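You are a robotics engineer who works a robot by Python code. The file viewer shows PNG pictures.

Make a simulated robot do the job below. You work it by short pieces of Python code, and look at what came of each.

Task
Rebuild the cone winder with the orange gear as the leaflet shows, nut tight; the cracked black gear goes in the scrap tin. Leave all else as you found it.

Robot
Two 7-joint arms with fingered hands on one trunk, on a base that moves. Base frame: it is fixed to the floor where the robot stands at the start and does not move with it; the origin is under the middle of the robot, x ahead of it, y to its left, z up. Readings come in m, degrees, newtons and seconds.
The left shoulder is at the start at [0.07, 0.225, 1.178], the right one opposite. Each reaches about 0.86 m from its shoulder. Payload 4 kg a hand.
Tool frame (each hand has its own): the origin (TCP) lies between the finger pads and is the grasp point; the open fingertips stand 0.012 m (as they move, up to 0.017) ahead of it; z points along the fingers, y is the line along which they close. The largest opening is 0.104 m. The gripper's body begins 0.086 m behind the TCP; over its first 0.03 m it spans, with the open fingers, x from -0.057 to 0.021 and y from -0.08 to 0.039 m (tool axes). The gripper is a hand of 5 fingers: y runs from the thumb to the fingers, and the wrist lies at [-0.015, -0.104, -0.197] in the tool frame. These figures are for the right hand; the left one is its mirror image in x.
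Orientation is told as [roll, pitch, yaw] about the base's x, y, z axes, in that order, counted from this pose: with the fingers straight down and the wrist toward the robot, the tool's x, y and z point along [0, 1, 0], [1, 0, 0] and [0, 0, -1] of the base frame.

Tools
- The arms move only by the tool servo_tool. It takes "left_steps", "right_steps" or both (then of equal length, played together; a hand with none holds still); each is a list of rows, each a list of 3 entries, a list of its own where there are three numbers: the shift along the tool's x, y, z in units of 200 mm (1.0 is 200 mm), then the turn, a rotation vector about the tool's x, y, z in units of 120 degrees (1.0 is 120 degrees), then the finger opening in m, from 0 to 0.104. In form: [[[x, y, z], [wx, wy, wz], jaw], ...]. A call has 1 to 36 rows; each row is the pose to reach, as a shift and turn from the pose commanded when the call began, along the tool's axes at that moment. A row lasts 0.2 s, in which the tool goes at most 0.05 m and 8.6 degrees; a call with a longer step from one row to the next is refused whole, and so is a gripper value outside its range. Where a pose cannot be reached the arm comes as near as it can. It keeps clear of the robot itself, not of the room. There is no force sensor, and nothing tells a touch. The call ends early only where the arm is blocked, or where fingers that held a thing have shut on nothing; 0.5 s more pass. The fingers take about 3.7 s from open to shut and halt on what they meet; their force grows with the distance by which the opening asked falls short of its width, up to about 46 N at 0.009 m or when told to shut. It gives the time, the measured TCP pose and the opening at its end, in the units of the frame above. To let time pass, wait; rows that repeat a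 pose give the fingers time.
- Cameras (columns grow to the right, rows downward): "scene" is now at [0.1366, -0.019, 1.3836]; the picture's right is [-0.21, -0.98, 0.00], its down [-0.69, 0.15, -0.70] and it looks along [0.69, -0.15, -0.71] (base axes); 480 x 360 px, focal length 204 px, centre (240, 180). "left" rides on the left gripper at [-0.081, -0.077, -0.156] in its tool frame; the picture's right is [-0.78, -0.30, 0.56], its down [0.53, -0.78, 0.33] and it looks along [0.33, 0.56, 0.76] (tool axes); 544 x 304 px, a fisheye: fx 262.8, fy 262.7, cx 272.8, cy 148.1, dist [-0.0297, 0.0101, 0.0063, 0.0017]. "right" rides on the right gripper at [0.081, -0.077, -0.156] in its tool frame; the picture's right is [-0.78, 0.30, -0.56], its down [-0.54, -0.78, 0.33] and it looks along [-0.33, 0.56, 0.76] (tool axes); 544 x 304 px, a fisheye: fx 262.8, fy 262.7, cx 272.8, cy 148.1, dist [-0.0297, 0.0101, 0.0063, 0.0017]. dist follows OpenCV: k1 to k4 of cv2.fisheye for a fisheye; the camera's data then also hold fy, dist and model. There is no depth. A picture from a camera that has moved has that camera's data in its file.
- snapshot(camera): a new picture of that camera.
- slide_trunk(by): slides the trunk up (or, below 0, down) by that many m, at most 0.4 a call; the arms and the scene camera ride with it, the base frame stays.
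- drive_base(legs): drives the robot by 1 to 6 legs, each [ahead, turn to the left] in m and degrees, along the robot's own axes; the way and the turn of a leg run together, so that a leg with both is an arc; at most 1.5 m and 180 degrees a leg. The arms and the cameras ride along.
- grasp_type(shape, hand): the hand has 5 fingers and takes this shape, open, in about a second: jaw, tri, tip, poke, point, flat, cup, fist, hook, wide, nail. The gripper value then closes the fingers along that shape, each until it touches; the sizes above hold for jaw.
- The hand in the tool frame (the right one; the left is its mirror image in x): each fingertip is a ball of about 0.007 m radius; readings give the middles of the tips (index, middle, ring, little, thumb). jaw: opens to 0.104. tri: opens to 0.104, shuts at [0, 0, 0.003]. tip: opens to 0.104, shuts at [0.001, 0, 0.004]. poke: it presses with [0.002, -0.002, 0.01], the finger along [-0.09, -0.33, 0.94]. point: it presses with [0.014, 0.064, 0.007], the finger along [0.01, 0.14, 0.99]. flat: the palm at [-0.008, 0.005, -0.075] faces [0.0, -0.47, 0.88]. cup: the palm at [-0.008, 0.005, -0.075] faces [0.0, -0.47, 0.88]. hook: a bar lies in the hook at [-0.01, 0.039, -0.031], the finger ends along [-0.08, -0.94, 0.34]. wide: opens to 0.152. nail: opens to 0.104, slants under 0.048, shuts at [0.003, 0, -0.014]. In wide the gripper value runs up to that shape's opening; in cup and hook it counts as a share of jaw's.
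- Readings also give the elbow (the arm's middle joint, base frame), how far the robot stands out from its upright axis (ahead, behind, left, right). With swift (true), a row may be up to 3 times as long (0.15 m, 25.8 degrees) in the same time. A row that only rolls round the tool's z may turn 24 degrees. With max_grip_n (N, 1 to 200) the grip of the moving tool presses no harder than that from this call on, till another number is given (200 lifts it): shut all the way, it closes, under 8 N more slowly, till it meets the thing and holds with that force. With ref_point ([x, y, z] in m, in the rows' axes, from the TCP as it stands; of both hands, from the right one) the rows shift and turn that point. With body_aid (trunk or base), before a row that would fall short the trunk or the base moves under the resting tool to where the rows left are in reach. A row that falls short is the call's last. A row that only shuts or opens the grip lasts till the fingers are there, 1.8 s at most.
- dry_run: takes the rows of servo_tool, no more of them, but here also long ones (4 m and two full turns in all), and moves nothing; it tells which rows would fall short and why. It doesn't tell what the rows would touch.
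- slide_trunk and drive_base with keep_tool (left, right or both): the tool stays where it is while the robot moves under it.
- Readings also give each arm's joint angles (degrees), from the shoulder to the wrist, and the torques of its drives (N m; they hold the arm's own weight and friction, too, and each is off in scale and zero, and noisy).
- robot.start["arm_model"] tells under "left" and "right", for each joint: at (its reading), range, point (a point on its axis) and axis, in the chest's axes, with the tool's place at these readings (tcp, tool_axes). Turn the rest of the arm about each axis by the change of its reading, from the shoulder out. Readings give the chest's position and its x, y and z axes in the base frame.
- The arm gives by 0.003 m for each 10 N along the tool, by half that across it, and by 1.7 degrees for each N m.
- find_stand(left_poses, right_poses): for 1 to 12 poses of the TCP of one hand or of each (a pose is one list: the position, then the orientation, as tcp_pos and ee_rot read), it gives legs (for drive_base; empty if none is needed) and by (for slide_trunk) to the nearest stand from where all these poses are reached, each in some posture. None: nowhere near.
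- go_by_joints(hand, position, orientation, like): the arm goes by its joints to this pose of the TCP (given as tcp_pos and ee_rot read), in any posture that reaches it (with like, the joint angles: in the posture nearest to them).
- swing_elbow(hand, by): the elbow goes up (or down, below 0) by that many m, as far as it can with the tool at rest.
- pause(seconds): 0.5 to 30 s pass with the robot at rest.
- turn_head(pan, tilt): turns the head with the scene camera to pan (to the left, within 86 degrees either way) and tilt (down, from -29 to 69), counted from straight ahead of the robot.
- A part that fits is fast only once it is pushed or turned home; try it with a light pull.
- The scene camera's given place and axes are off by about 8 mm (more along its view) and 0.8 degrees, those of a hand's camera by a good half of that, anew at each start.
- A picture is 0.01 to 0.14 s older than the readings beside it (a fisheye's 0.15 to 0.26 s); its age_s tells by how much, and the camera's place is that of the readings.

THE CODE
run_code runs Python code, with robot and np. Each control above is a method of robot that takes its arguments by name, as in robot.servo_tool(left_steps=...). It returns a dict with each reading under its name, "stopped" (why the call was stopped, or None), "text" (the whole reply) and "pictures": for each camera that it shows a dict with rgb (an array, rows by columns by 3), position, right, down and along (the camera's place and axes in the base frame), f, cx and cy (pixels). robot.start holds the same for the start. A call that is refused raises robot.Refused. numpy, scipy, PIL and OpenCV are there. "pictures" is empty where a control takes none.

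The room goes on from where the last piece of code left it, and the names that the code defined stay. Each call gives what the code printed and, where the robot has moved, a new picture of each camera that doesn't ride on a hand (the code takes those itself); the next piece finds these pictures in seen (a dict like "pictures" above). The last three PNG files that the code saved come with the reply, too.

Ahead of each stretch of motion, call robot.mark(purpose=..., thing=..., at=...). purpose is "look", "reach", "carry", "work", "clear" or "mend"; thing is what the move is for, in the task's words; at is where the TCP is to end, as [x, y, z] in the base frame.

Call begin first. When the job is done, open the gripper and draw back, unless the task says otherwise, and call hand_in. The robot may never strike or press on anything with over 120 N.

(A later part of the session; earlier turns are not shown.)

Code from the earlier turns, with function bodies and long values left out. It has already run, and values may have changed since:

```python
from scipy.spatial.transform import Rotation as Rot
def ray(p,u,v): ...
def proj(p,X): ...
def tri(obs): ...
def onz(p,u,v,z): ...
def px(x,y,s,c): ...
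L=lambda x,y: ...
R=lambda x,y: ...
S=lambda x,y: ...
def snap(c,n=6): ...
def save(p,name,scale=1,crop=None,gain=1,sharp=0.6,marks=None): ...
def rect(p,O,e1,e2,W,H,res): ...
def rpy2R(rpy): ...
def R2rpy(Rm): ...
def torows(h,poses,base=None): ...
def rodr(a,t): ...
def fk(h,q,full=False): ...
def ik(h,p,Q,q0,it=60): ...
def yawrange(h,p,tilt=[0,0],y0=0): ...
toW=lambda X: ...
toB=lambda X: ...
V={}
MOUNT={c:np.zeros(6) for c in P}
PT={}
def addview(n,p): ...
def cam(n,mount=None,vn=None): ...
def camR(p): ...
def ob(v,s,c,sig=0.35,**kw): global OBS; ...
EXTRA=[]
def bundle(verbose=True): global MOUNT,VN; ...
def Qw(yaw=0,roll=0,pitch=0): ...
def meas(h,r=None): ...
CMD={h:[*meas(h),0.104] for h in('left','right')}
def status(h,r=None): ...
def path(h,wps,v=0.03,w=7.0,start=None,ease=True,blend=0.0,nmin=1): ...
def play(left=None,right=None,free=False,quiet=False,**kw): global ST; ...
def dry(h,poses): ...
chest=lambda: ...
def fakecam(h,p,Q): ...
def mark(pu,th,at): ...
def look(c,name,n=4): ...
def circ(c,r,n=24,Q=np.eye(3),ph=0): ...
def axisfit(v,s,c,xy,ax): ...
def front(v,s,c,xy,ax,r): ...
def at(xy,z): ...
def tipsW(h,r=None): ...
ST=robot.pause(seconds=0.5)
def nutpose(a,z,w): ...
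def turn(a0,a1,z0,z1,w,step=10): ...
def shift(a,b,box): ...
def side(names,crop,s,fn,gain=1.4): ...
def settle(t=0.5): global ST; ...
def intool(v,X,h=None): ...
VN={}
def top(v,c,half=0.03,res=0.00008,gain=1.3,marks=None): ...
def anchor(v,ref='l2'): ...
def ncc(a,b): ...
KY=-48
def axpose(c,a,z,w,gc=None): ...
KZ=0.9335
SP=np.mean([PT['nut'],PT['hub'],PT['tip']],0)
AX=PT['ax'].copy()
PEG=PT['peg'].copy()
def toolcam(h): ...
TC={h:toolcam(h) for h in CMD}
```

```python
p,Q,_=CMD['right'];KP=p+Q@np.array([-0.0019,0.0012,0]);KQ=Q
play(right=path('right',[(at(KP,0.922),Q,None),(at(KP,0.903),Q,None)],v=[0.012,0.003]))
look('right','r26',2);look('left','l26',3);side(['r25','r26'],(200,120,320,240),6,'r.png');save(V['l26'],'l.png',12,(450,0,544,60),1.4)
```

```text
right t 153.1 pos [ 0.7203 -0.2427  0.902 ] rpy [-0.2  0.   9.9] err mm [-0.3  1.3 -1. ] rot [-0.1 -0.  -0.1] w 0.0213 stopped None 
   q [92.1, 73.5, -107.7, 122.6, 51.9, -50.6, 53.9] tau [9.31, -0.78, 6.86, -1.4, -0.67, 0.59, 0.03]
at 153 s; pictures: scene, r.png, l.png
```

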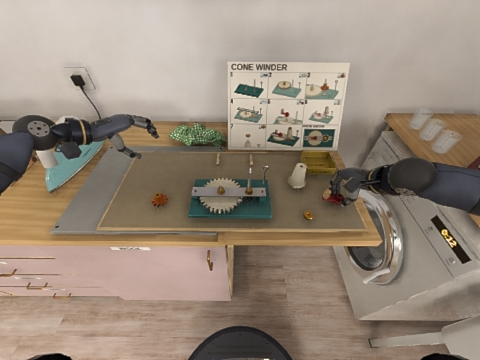

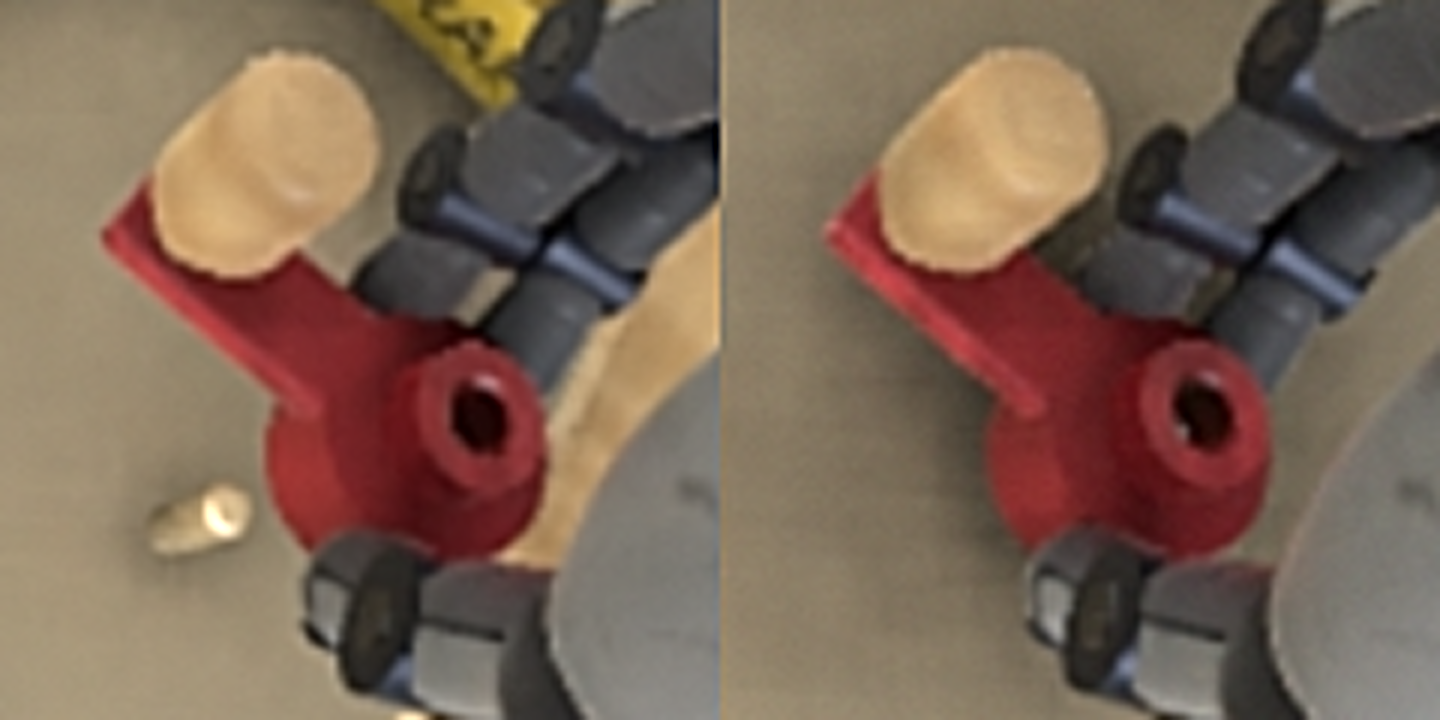

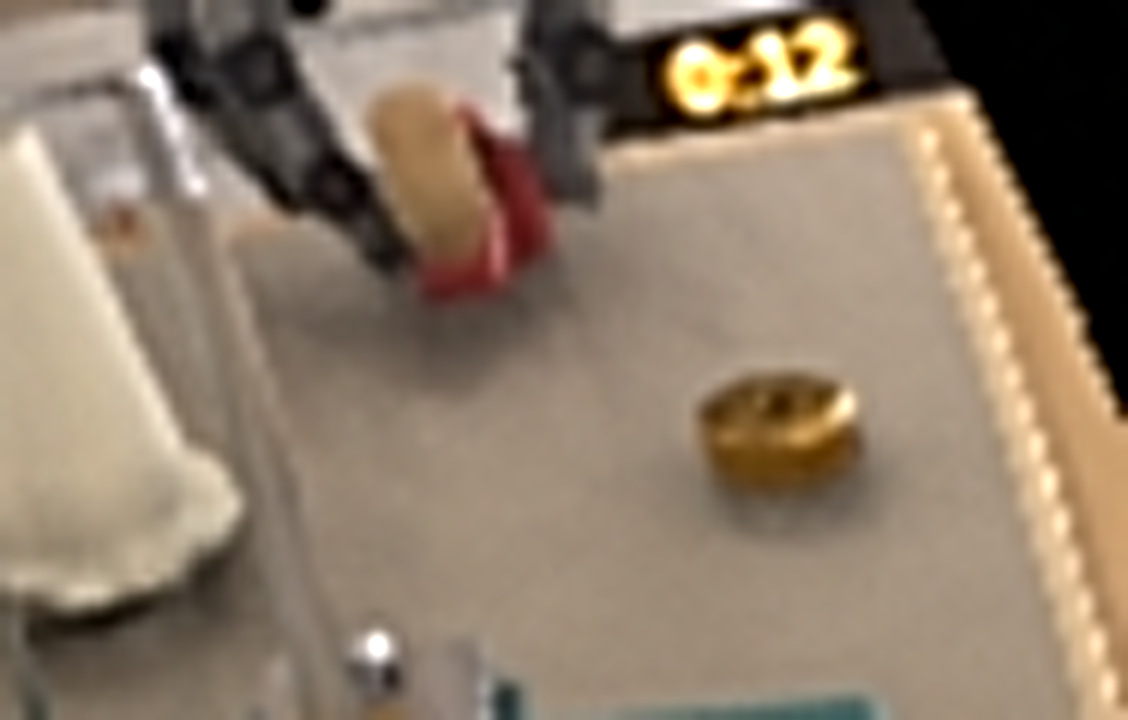

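```python
KP[2]=0.8955
play(right=path('right',[(KP,KQ,None)],v=0.003));look('right','r27',2)
mark('clear','crank',at(KP,0.95))
play(right=[(KP,KQ,0.05)]);look('right','r28',2)
side(['r27','r28'],(200,120,320,240),6,'r.png')
for tp_,yw,pt_,rl in [((0.83,-0.15,1.02),40,-27,5),((0.85,-0.13,1.02),45,-45,5),((0.85,-0.12,1.02),55,-45,5),((0.85,-0.12,1.02),50,-40,15)]:
    Q=Qw(yw,rl,pt_);c=fakecam('right',tp_,Q);q,ok=ik('right',np.array(tp_)-chest(),Q,ST['right_joint angles']);T,_,_,pp=fk('right',q,True)
    print(tp_,yw,pt_,rl,c['position'],proj(c,[PT['tip'],PT['ax'],PT['hL'],PT['hR'],PT['s1n'],PT['s2n']]).round().tolist(),ok,q.round(),'elbow',pp[3]+chest(),'wrist',pp[5]+chest())
dry('left',[((0.733,0.082,1.0),Qw(0),0.05),((0.733,0.082,0.92),Qw(0),0.05),((0.733,0.082,1.04),Qw(0),0.05),((0.905,0.068,1.0),Qw(0),0.05),((0.905,0.068,0.898),Qw(0),0.05)])
```

```text
right t 154.1 pos [ 0.7199 -0.243   0.8963] rpy [-0.2 -0.1 10. ] err mm [-0.7  1.   0.8] rot [-0.1 -0.1 -0. ] w 0.0207 stopped None 
   q [91.1, 73.3, -107.9, 122.2, 50.5, -49.9, 54.7] tau [9.68, -0.39, 6.99, -0.99, -0.52, 0.59, 0.05]
right t 155.8 pos [ 0.72   -0.2431  0.8963] rpy [-0.1  0.  10. ] err mm [-0.6  0.9  0.8] rot [-0. -0.  0.] w 0.0503 stopped None 
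   q [91.1, 73.3, -107.9, 122.2, 50.6, -49.9, 54.7] tau [9.61, -0.4, 6.98, -0.93, -0.51, 0.46, 0.02]
(0.83, -0.15, 1.02) 40 -27 5 [ 0.674  -0.1924  1.1275] [[83.0, 59.0], [63.0, 74.0], [56.0, 62.0], [73.0, 165.0], [139.0, 101.0], [168.0, 155.0]] True [  96.   64. -103.  103.  107.  -18.  -12.] elbow [ 0.4605 -0.4691  1.1903] wrist [ 0.7115 -0.2914  1.1465]
(0.85, -0.13, 1.02) 45 -45 5 [ 0.6799 -0.2042  1.0769] [[73.0, 72.0], [46.0, 102.0], [40.0, 97.0], [47.0, 191.0], [121.0, 150.0], [151.0, 204.0]] True [ 106.   58. -128.   98.   58.   22.   37.] elbow [ 0.4845 -0.4518  1.2159] wrist [ 0.7229 -0.3025  1.0841]
(0.85, -0.12, 1.02) 55 -45 5 [ 0.6954 -0.2226  1.0769] [[96.0, 78.0], [75.0, 108.0], [71.0, 104.0], [65.0, 186.0], [146.0, 161.0], [170.0, 213.0]] True [ 111.   50. -140.   89.   51.   37.   49.] elbow [ 0.5128 -0.4241  1.2434] wrist [ 0.7548 -0.3119  1.0841]
(0.85, -0.12, 1.02) 50 -40 15 [ 0.7092 -0.2278  1.0988] [[95.0, 98.0], [83.0, 125.0], [81.0, 120.0], [80.0, 203.0], [162.0, 164.0], [187.0, 214.0]] True [ 66.  55. -69.  85. 147. -36. -62.] elbow [ 0.4878 -0.4414  1.1009] wrist [ 0.7717 -0.3153  1.0959]
every row is in reach
at 156 s; pictures: scene, r.png
```

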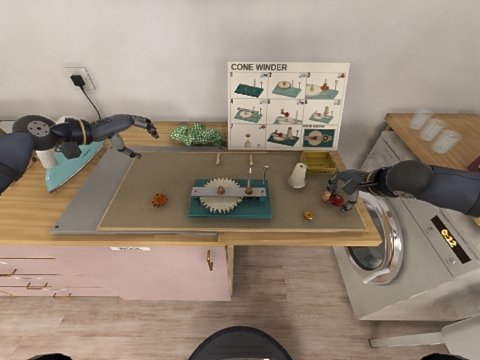

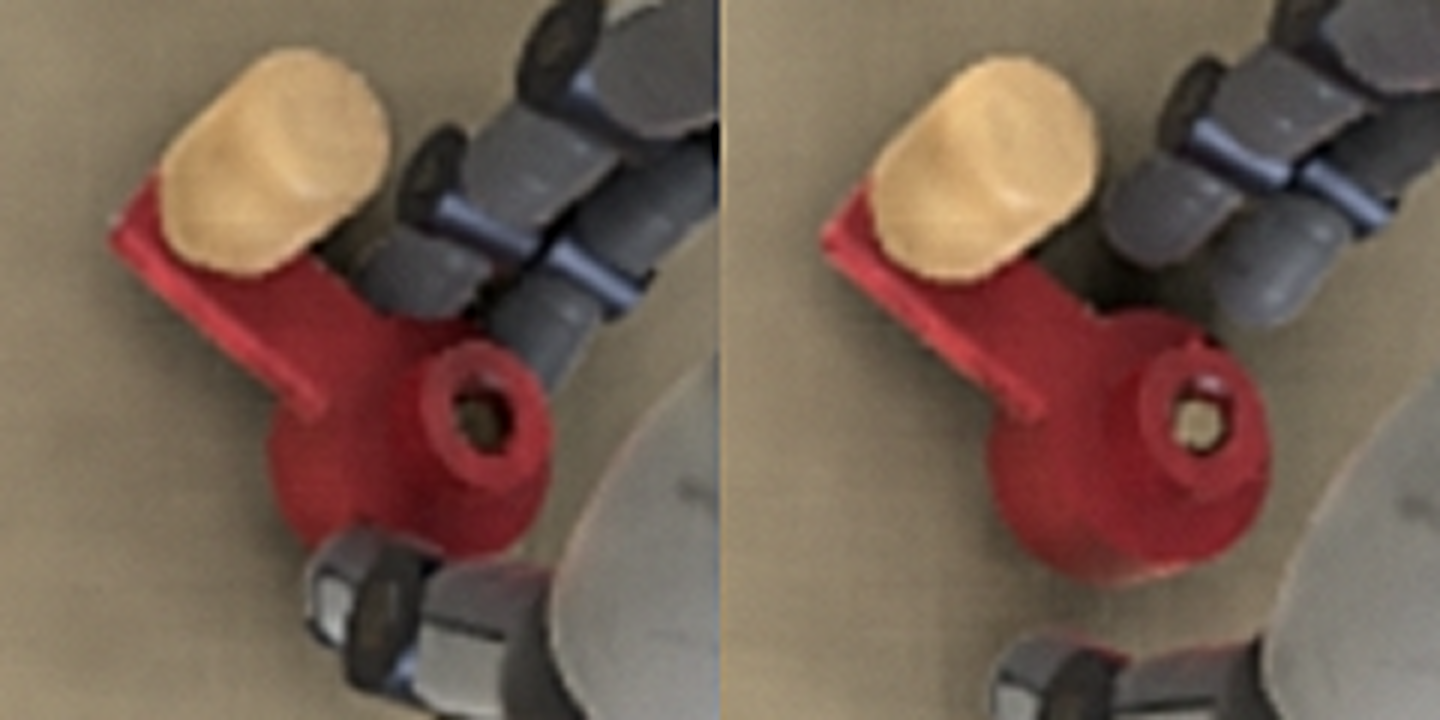

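```python
BR=np.array([0.7329,0.0815,0.92]);BYAW=-0.3
mark('reach','bridge',BR)
ST=robot.grasp_type(shape='tri',hand='left');CMD['left'][2]=0.104
RWAIT=(np.array([0.815,-0.14,1.015]),Qw(35,8,-21))
pl=path('left',[(np.array([0.75,0.12,1.0]),Qw(-4,0,-3),0.052),(at(BR,0.955),Qw(BYAW),0.052)],v=[0.02,0.012],blend=1.5)
play(left=pl,right=path('right',[(at(KP,0.94),KQ,None),(np.array([0.745,-0.215,1.015]),Qw(22,4,-10),None),(*RWAIT,None)],v=[0.012,0.02,0.02],blend=1.2),free=True)
settle();look('right','r29',6);look('left','l29',6);print(ST['left_fingertips'])
save(V['r29'],'r.png',5,(0,0,280,260),1.2,marks=proj(cam('r29'),list(PT.values())+list(tipsW('left'))));save(V['l29'],'l.png',5,(190,70,490,304),1.3,marks=proj(cam('l29'),list(PT.values())+list(tipsW('left'))))
```

```text
left t 160.6 pos [0.7334 0.0803 0.9552] rpy [-0.1  0.2 -0.4] err mm [ 0.5 -1.2  0.2] rot [-0.1  0.2 -0.1] w 0.0514 stopped None 
   q [64.4, 24.2, -67.0, 116.0, 35.7, -102.3, 73.0] tau [14.91, -0.55, 7.21, 4.06, -0.77, 0.55, 0.08]
right t 160.6 pos [ 0.8145 -0.1394  1.0155] rpy [  8. -21.  35.] err mm [-0.5  0.6  0.5] rot [-0.  0.  0.] w 0.0503 stopped None 
   q [94.5, 63.3, -99.4, 106.9, 88.4, -25.7, 11.1] tau [11.98, -0.71, 7.98, -2.07, 0.09, 1.13, -0.03]
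[[-0.0094, 0.0333, 0.0037], [0.009, 0.0325, 0.0043], [0.0241, -0.0073, -0.0546], [0.0366, -0.0075, -0.0622], [-0.0003, -0.0336, 0.0027]]
at 161 s; pictures: scene, r.png, l.png
```

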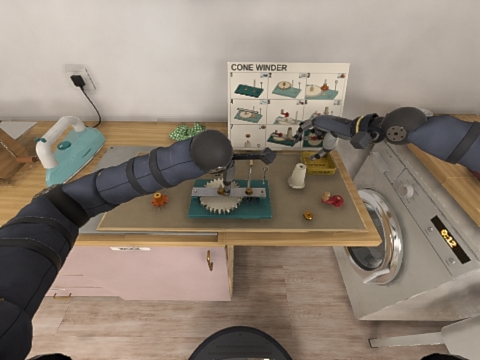

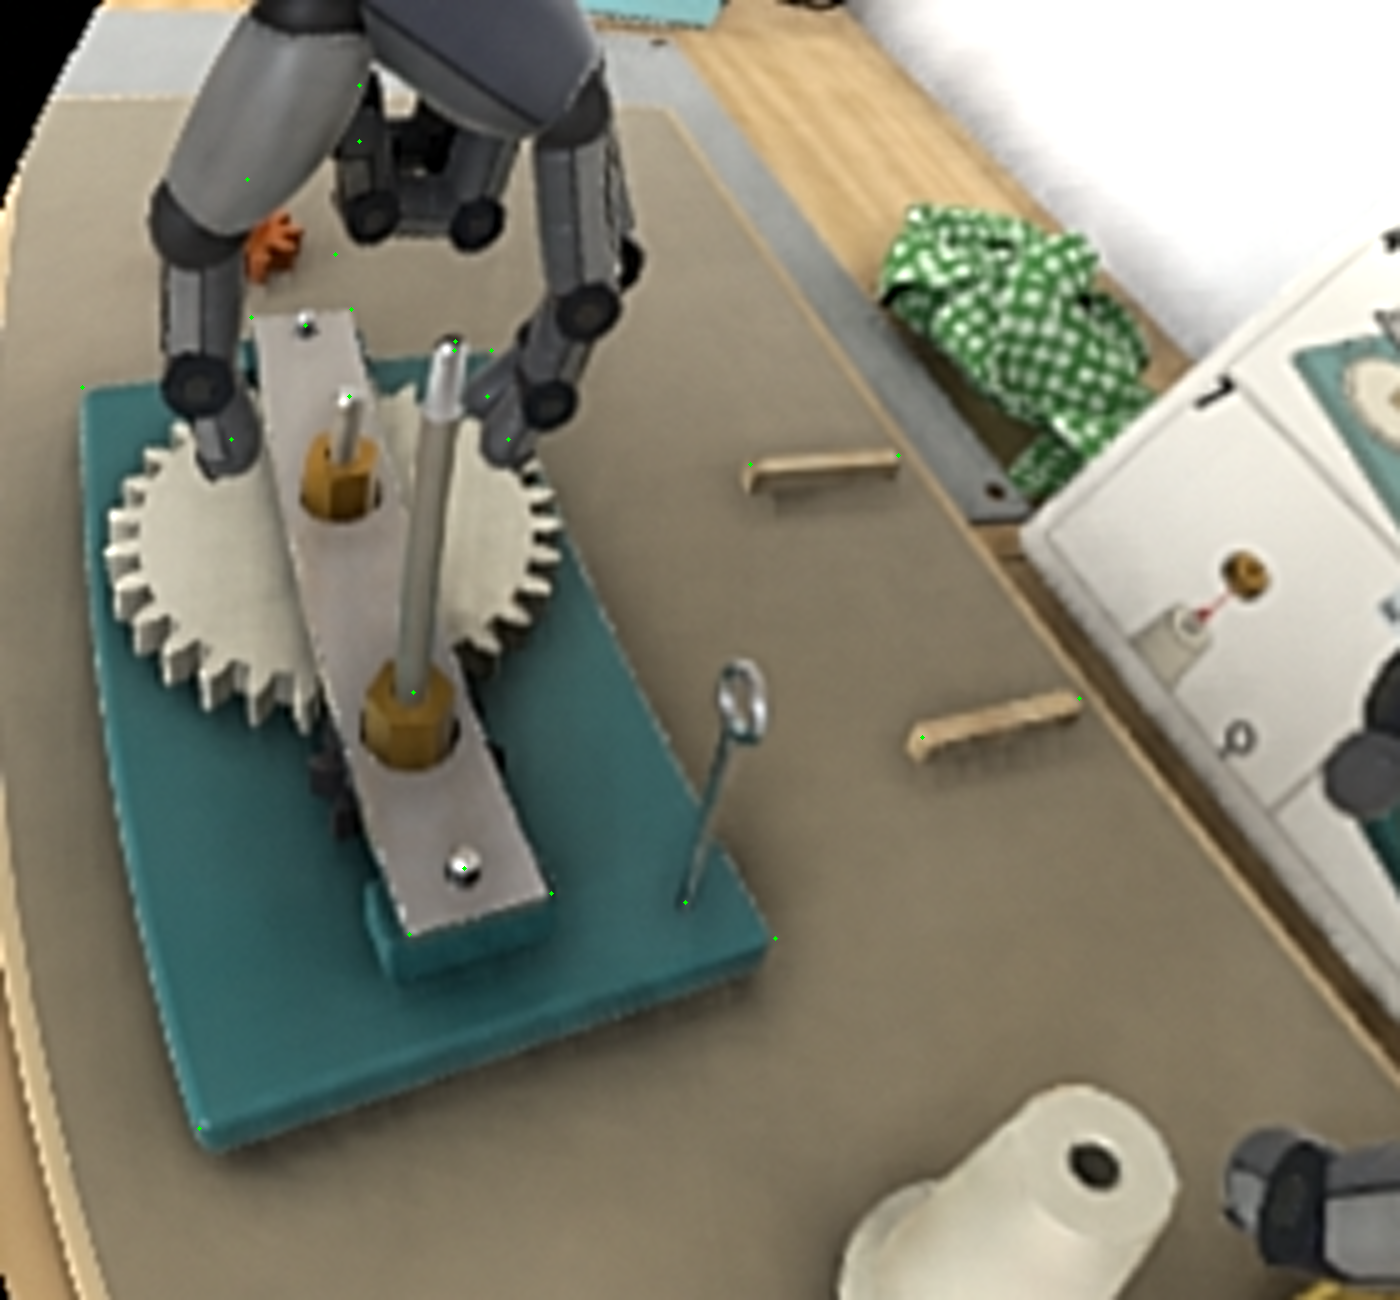

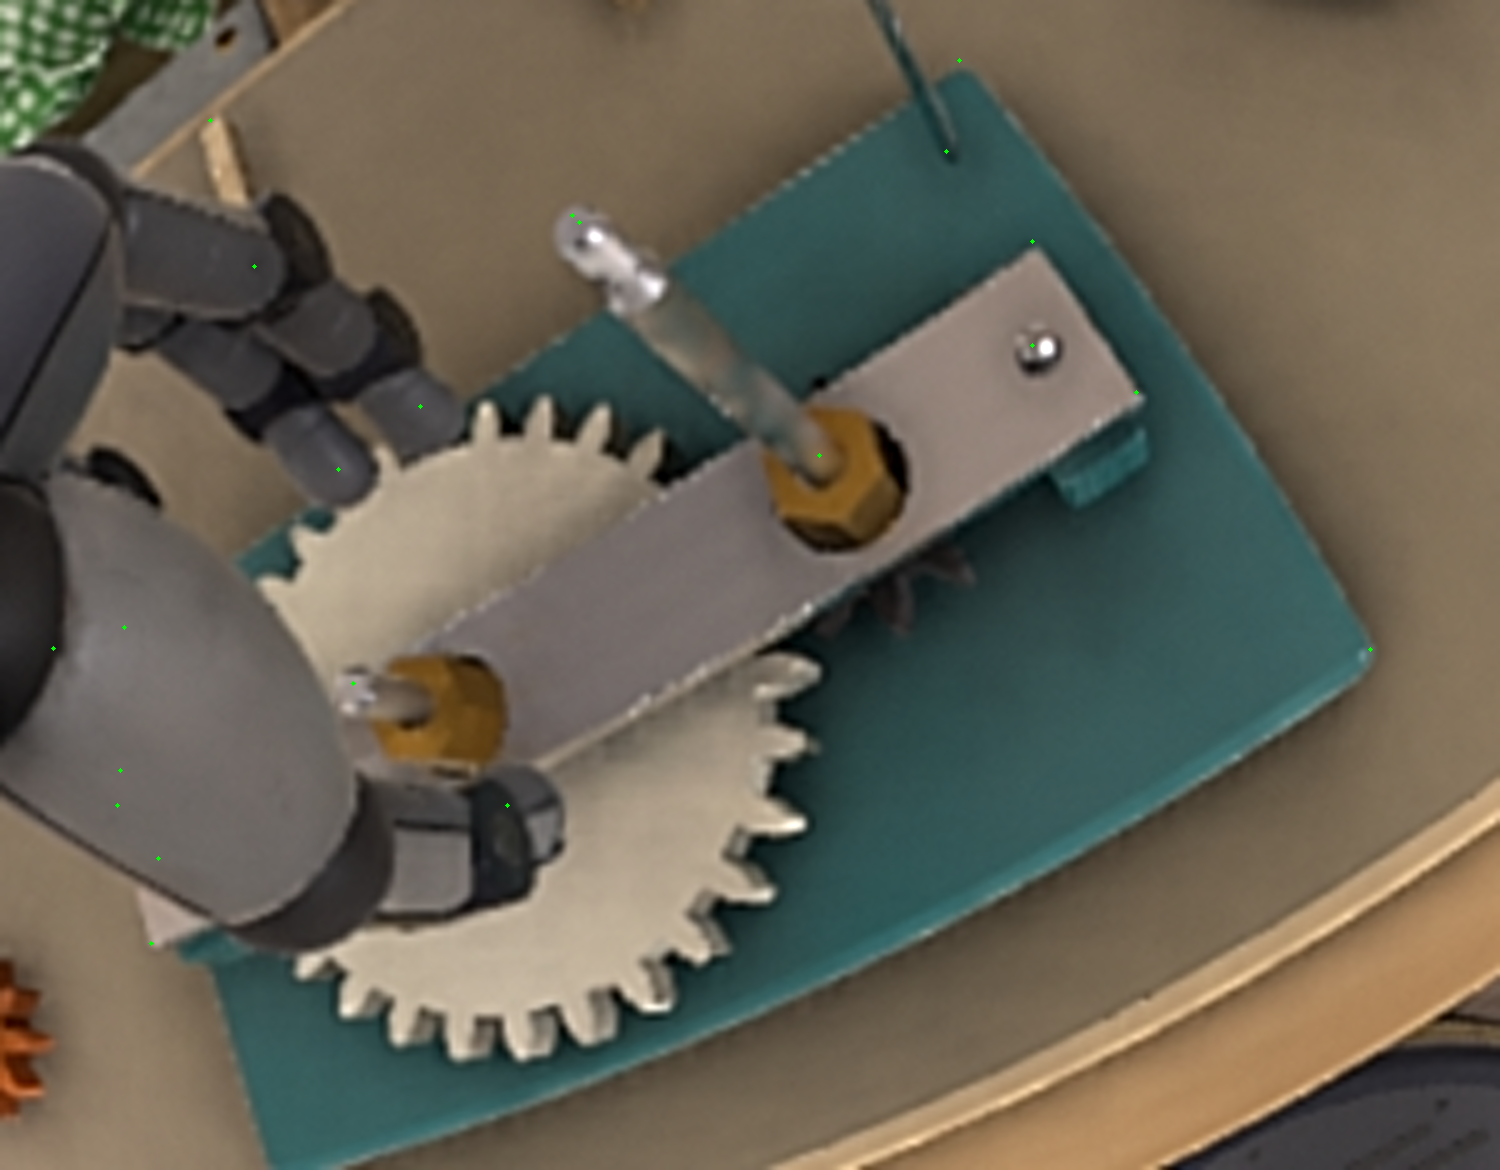

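```python
ob('r29',5,(0,0),0.4,pFR=(410,938),pBR=(549,894),pFL=(249,315),pBL=(351,311),hR=(464,868),hL=(305,325),tip=(452,344),hub=(410,691),ax=(347,398),eyeb=(684,905),s1n=(751,466),s2n=(917,738),s2f=(1080,699),s1f=(898,456))
ob('l29',5,(190,70),0.4,pFR=(1142,399),pBR=(1037,247),pFL=(152,948),hR=(1039,351),tip=(576,227),hub=(820,463),ax=(356,689),eyeb=(951,158),bBR=(963,64))
bundle(False);SP=np.mean([PT['nut'],PT['hub'],PT['tip']],0);AX=PT['ax'].copy();TC={h:toolcam(h) for h in CMD}
print(MOUNT,{k:PT[k] for k in('tip','hub','ax','hL','hR','pFL','pBL','pFR','pBR')},VN['l29'])
BR[0]=np.mean([PT[k][0] for k in('pFL','pBL','pFR','pBR')]);BR[2]=0.9185;BQ=Qw(BYAW)
play(left=path('left',[(at(BR,0.926),BQ,0.046),(BR,BQ,0.046)],v=[0.01,0.003]))
look('right','r30',3);save(V['r30'],'r.png',10,(10,50,140,170),1.2,marks=proj(cam('r30'),list(tipsW('left'))));print(tipsW('left'))
```

```text
{'scene': array([-0.0029,  0.0014, -0.0052, -0.0014,  0.0001, -0.0022]), 'left': array([-0.0014,  0.0018, -0.0058,  0.0006,  0.0021,  0.0016]), 'right': array([-0.0022,  0.003 , -0.0029,  0.0069,  0.0113,  0.0031])} {'tip': array([0.7324, 0.0212, 1.0125]), 'hub': array([0.7324, 0.0212, 0.9282]), 'ax': array([0.7331, 0.1027, 0.9451]), 'hL': array([0.7337, 0.1777, 0.9182]), 'hR': array([ 0.7322, -0.0177,  0.918 ]), 'pFL': array([0.7176, 0.1873, 0.9165]), 'pBL': array([0.75  , 0.1872, 0.9164]), 'pFR': array([ 0.7162, -0.0277,  0.9163]), 'pBR': array([ 0.7483, -0.0279,  0.9167])} [ 0.0007 -0.      0.0001  0.0001 -0.0005 -0.0004]
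left t 162.6 pos [0.7332 0.08   0.9204] rpy [-0.1  0.  -0.4] err mm [ 0.2 -1.5  1.9] rot [-0.1  0.  -0.1] w 0.0472 stopped None 
   q [60.8, 25.0, -69.4, 115.2, 31.5, -98.5, 73.3] tau [12.68, -0.45, 5.88, 3.57, -0.48, 0.47, 0.13]
[[0.7637 0.0715 0.9163]
 [0.7631 0.0891 0.9165]
 [0.7261 0.1042 0.975 ]
 [0.7256 0.1174 0.9807]
 [0.7022 0.0805 0.9176]]
at 163 s; pictures: scene, r.png
```

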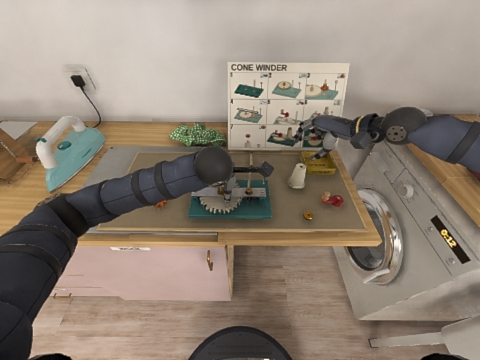

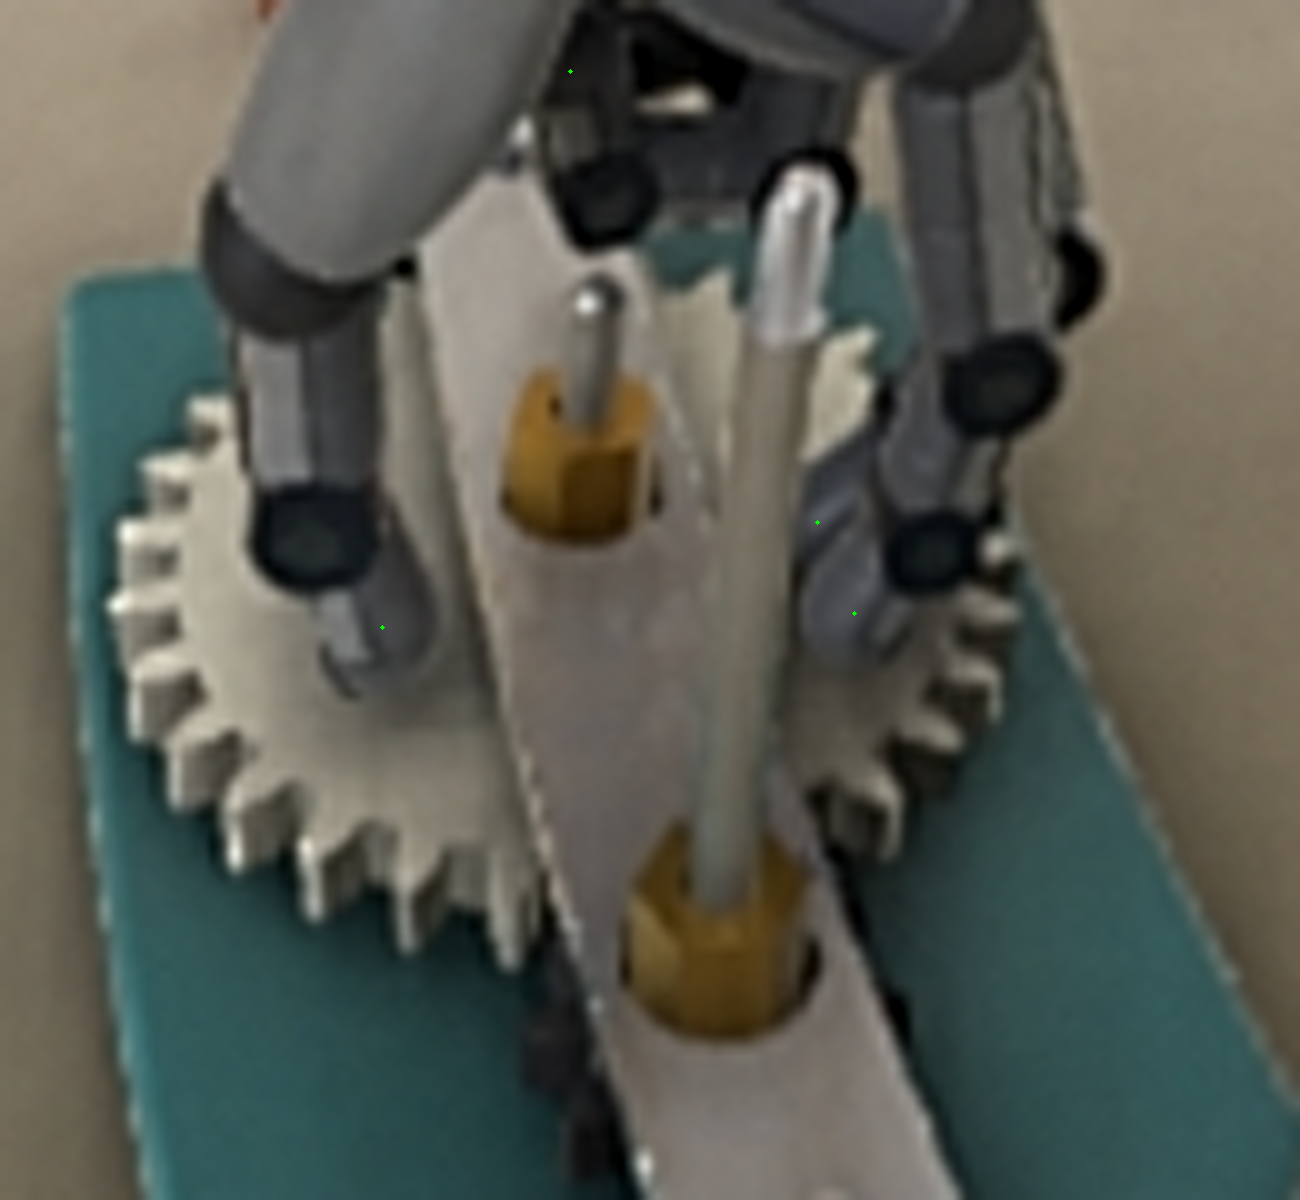

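```python
BR[2]=0.919
play(left=[(BR,BQ,0.042),(BR,BQ,0.0)],max_grip_n=20);print(tipsW('left'))
settle();look('right','r31',2);look('left','l31',4)
mark('carry','bridge',[0.905,0.068,0.899])
play(left=path('left',[(at(BR,0.930),BQ,0.0)],v=0.003));print(tipsW('left'))
settle();look('right','r32',4);look('left','l32',4)
side(['r31','r32'],(10,40,140,210),6,'r.png',1.2);side(['l31','l32'],(230,60,470,280),3.3,'l.png',1.3)
```

```text
left t 163.7 pos [0.7322 0.0813 0.9197] rpy [-0.2  0.1 -0.5] err mm [-0.8 -0.2  0.7] rot [-0.2  0.1 -0.2] w 0.0309 stopped None 
   q [60.8, 25.0, -69.4, 115.2, 31.7, -98.6, 73.4] tau [14.19, -0.74, 6.42, 3.16, -0.87, 0.42, 0.11]
[[0.7531 0.0724 0.9177]
 [0.7531 0.0902 0.9164]
 [0.7253 0.107  0.9818]
 [0.7259 0.1176 0.9874]
 [0.7117 0.0802 0.9173]]
left t 165.6 pos [0.7335 0.0817 0.9305] rpy [-0.1  0.2 -0.2] err mm [0.5 0.2 0.5] rot [-0.1  0.2  0.1] w 0.0223 stopped None 
   q [61.6, 24.8, -68.5, 115.6, 32.6, -99.8, 73.2] tau [16.68, -1.38, 7.93, 4.49, -1.21, 0.62, 0.04]
[[0.7493 0.0739 0.9277]
 [0.7512 0.0907 0.9273]
 [0.7292 0.106  0.9956]
 [0.7288 0.1192 1.0007]
 [0.7188 0.0804 0.9298]]
at 166 s; pictures: scene, r.png, l.png
```

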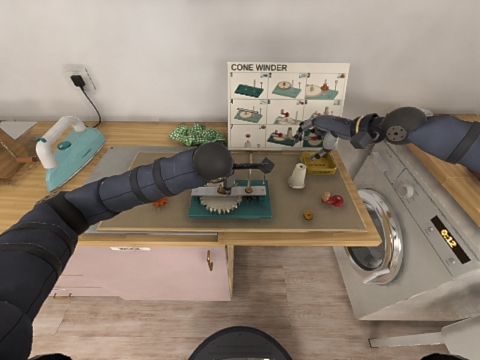

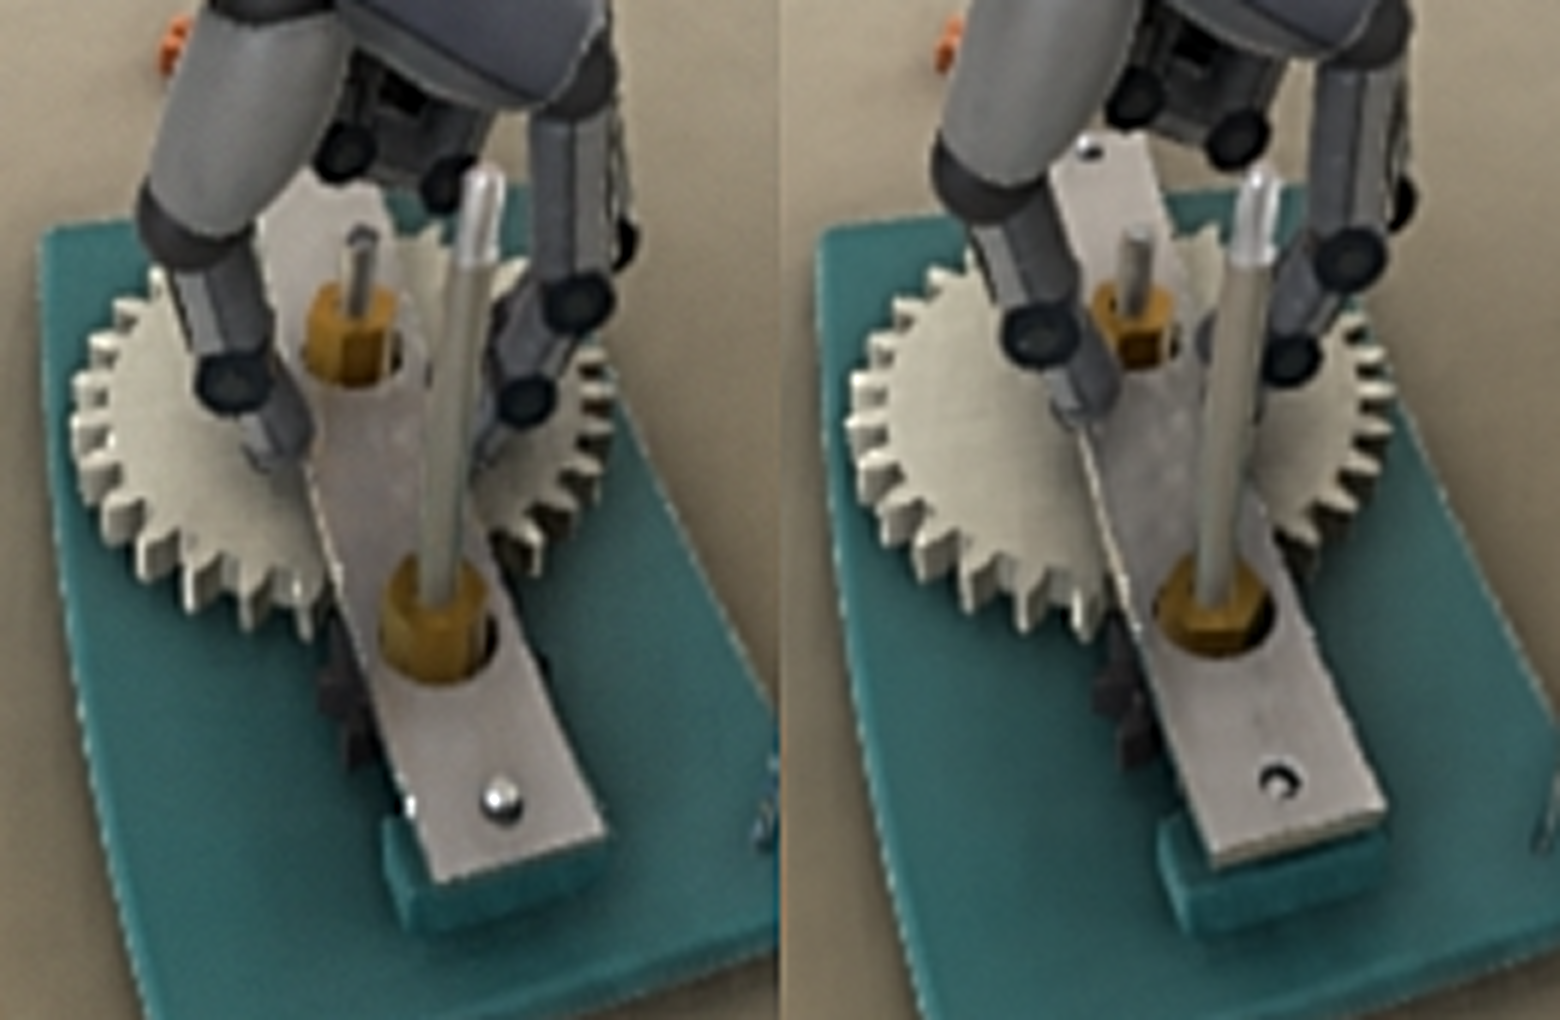

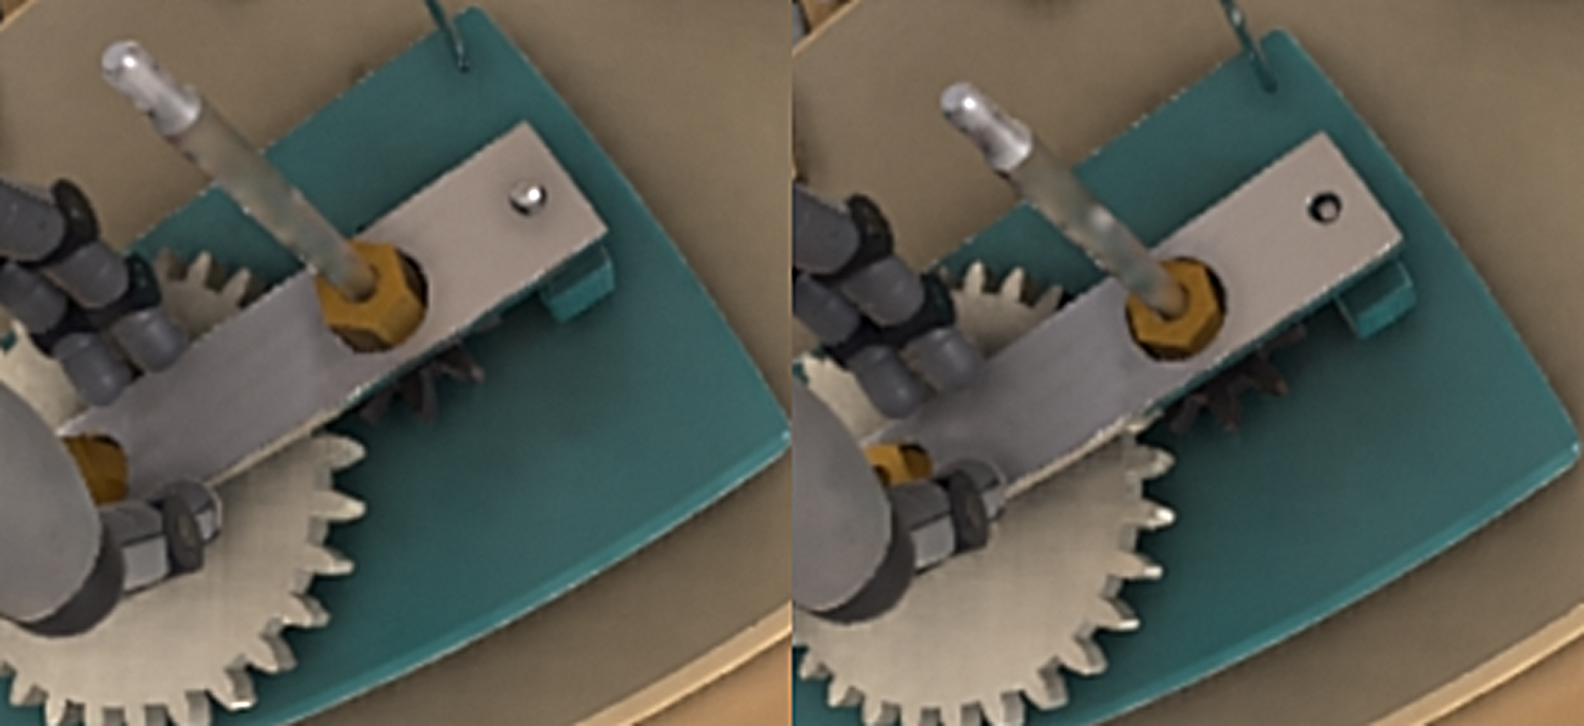

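```python
status('left');print(ST['left_fingertips'])
settle(2.0);status('left');print(ST['left_fingertips'])
look('right','r33',8);look('left','l33',6)
side(['r31','r32','r33'],(30,75,115,135),6,'r.png',1.5);side(['l31','l32','l33'],(235,140,315,240),6.5,'l.png',1.6);side(['l32','l33'],(320,80,440,190),6.5,'s.png',1.3)
```

```text
left t 166.1 pos [0.7335 0.0817 0.9306] rpy [-0.1  0.2 -0.2] err mm [0.5 0.2 0.6] rot [-0.1  0.2  0.1] w 0.0222 stopped None 
   q [61.6, 24.8, -68.5, 115.6, 32.6, -99.8, 73.2] tau [16.35, -1.26, 7.81, 4.22, -1.26, 0.74, 0.07]
[[-0.0077, 0.0158, 0.0028], [0.0091, 0.0176, 0.0031], [0.0242, -0.0047, -0.0651], [0.0374, -0.0051, -0.0702], [-0.0014, -0.0147, 0.0008]]
left t 168.1 pos [0.7335 0.0816 0.9306] rpy [-0.1  0.2 -0.2] err mm [0.4 0.1 0.6] rot [-0.1  0.2  0.1] w 0.0226 stopped None 
   q [61.6, 24.8, -68.5, 115.6, 32.6, -99.8, 73.2] tau [16.19, -0.96, 7.93, 4.26, -1.23, 0.74, 0.07]
[[-0.0077, 0.0158, 0.0028], [0.0091, 0.0176, 0.0031], [0.0242, -0.0047, -0.0651], [0.0374, -0.0051, -0.0702], [-0.0014, -0.0147, 0.0008]]
at 168 s; pictures: scene, r.png, l.png, s.png
```

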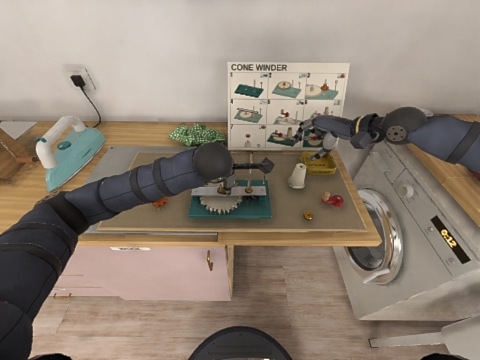

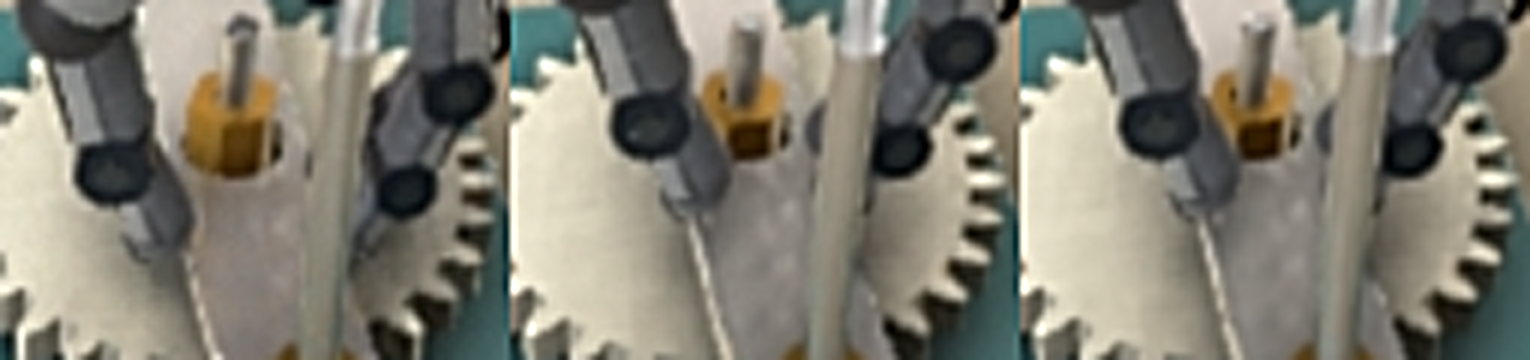

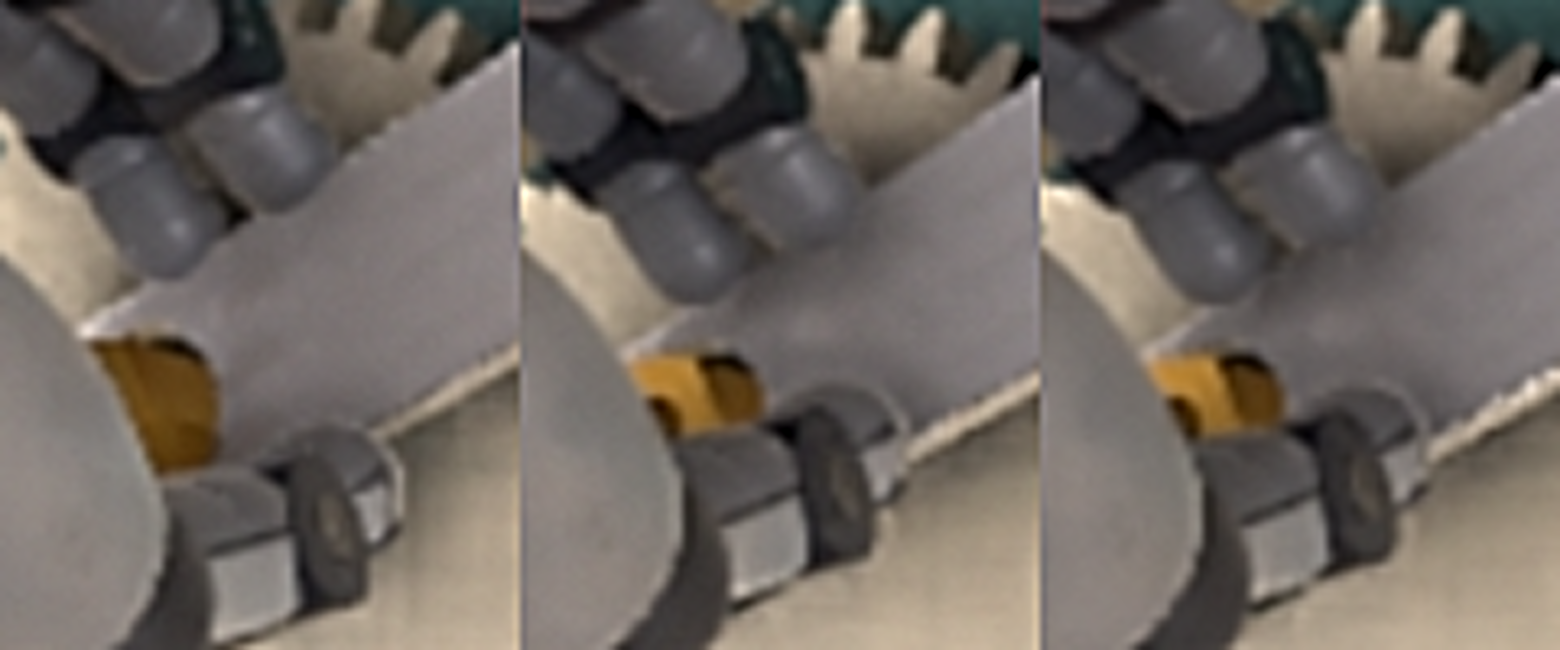

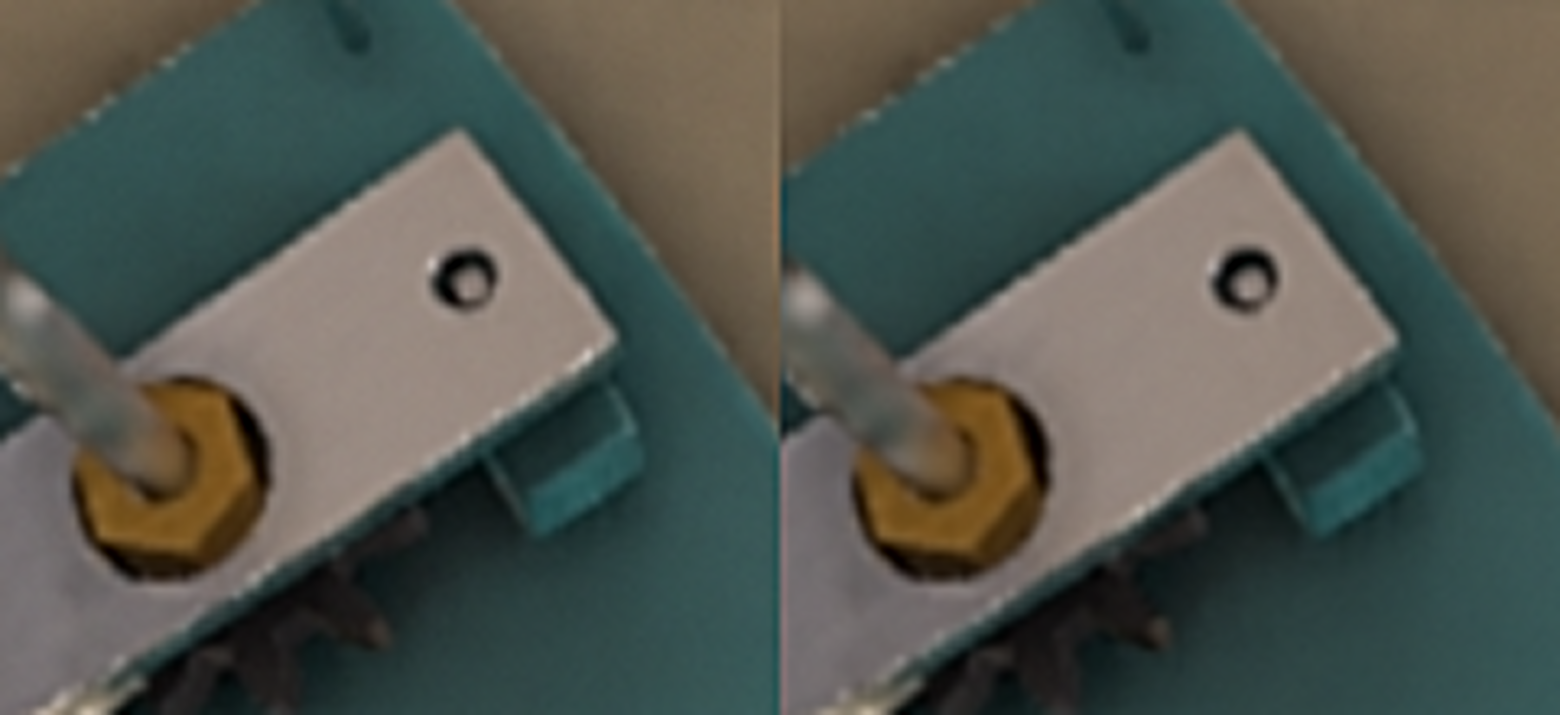

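```python
CMD['left'][0]=CMD['left'][0]+[0.0005,0,0.0003]
play(left=path('left',[(at(BR,0.950),BQ,0.0)],v=0.004));print(ST['left_fingertips'])
settle();look('right','r34',4);look('left','l34',4)
side(['r33','r34'],(10,40,140,210),6,'r.png',1.2);side(['l33','l34'],(230,60,470,280),3.3,'l.png',1.3)
```

```text
left t 169.8 pos [0.7323 0.0812 0.9521] rpy [-0.2  0.1 -0.2] err mm [-0.7 -0.3  2.1] rot [-0.2  0.1  0.1] w 0.0193 stopped None 
   q [63.5, 24.1, -66.7, 116.1, 34.8, -102.3, 72.7] tau [15.49, -1.22, 6.77, 3.57, -0.67, 0.6, 0.07]
[[-0.0074, 0.0099, 0.0006], [0.0098, 0.0087, -0.0011], [0.0242, -0.0047, -0.0651], [0.0374, -0.0051, -0.0702], [-0.002, 0.0013, -0.0046]]
at 170 s; pictures: scene, r.png, l.png
```

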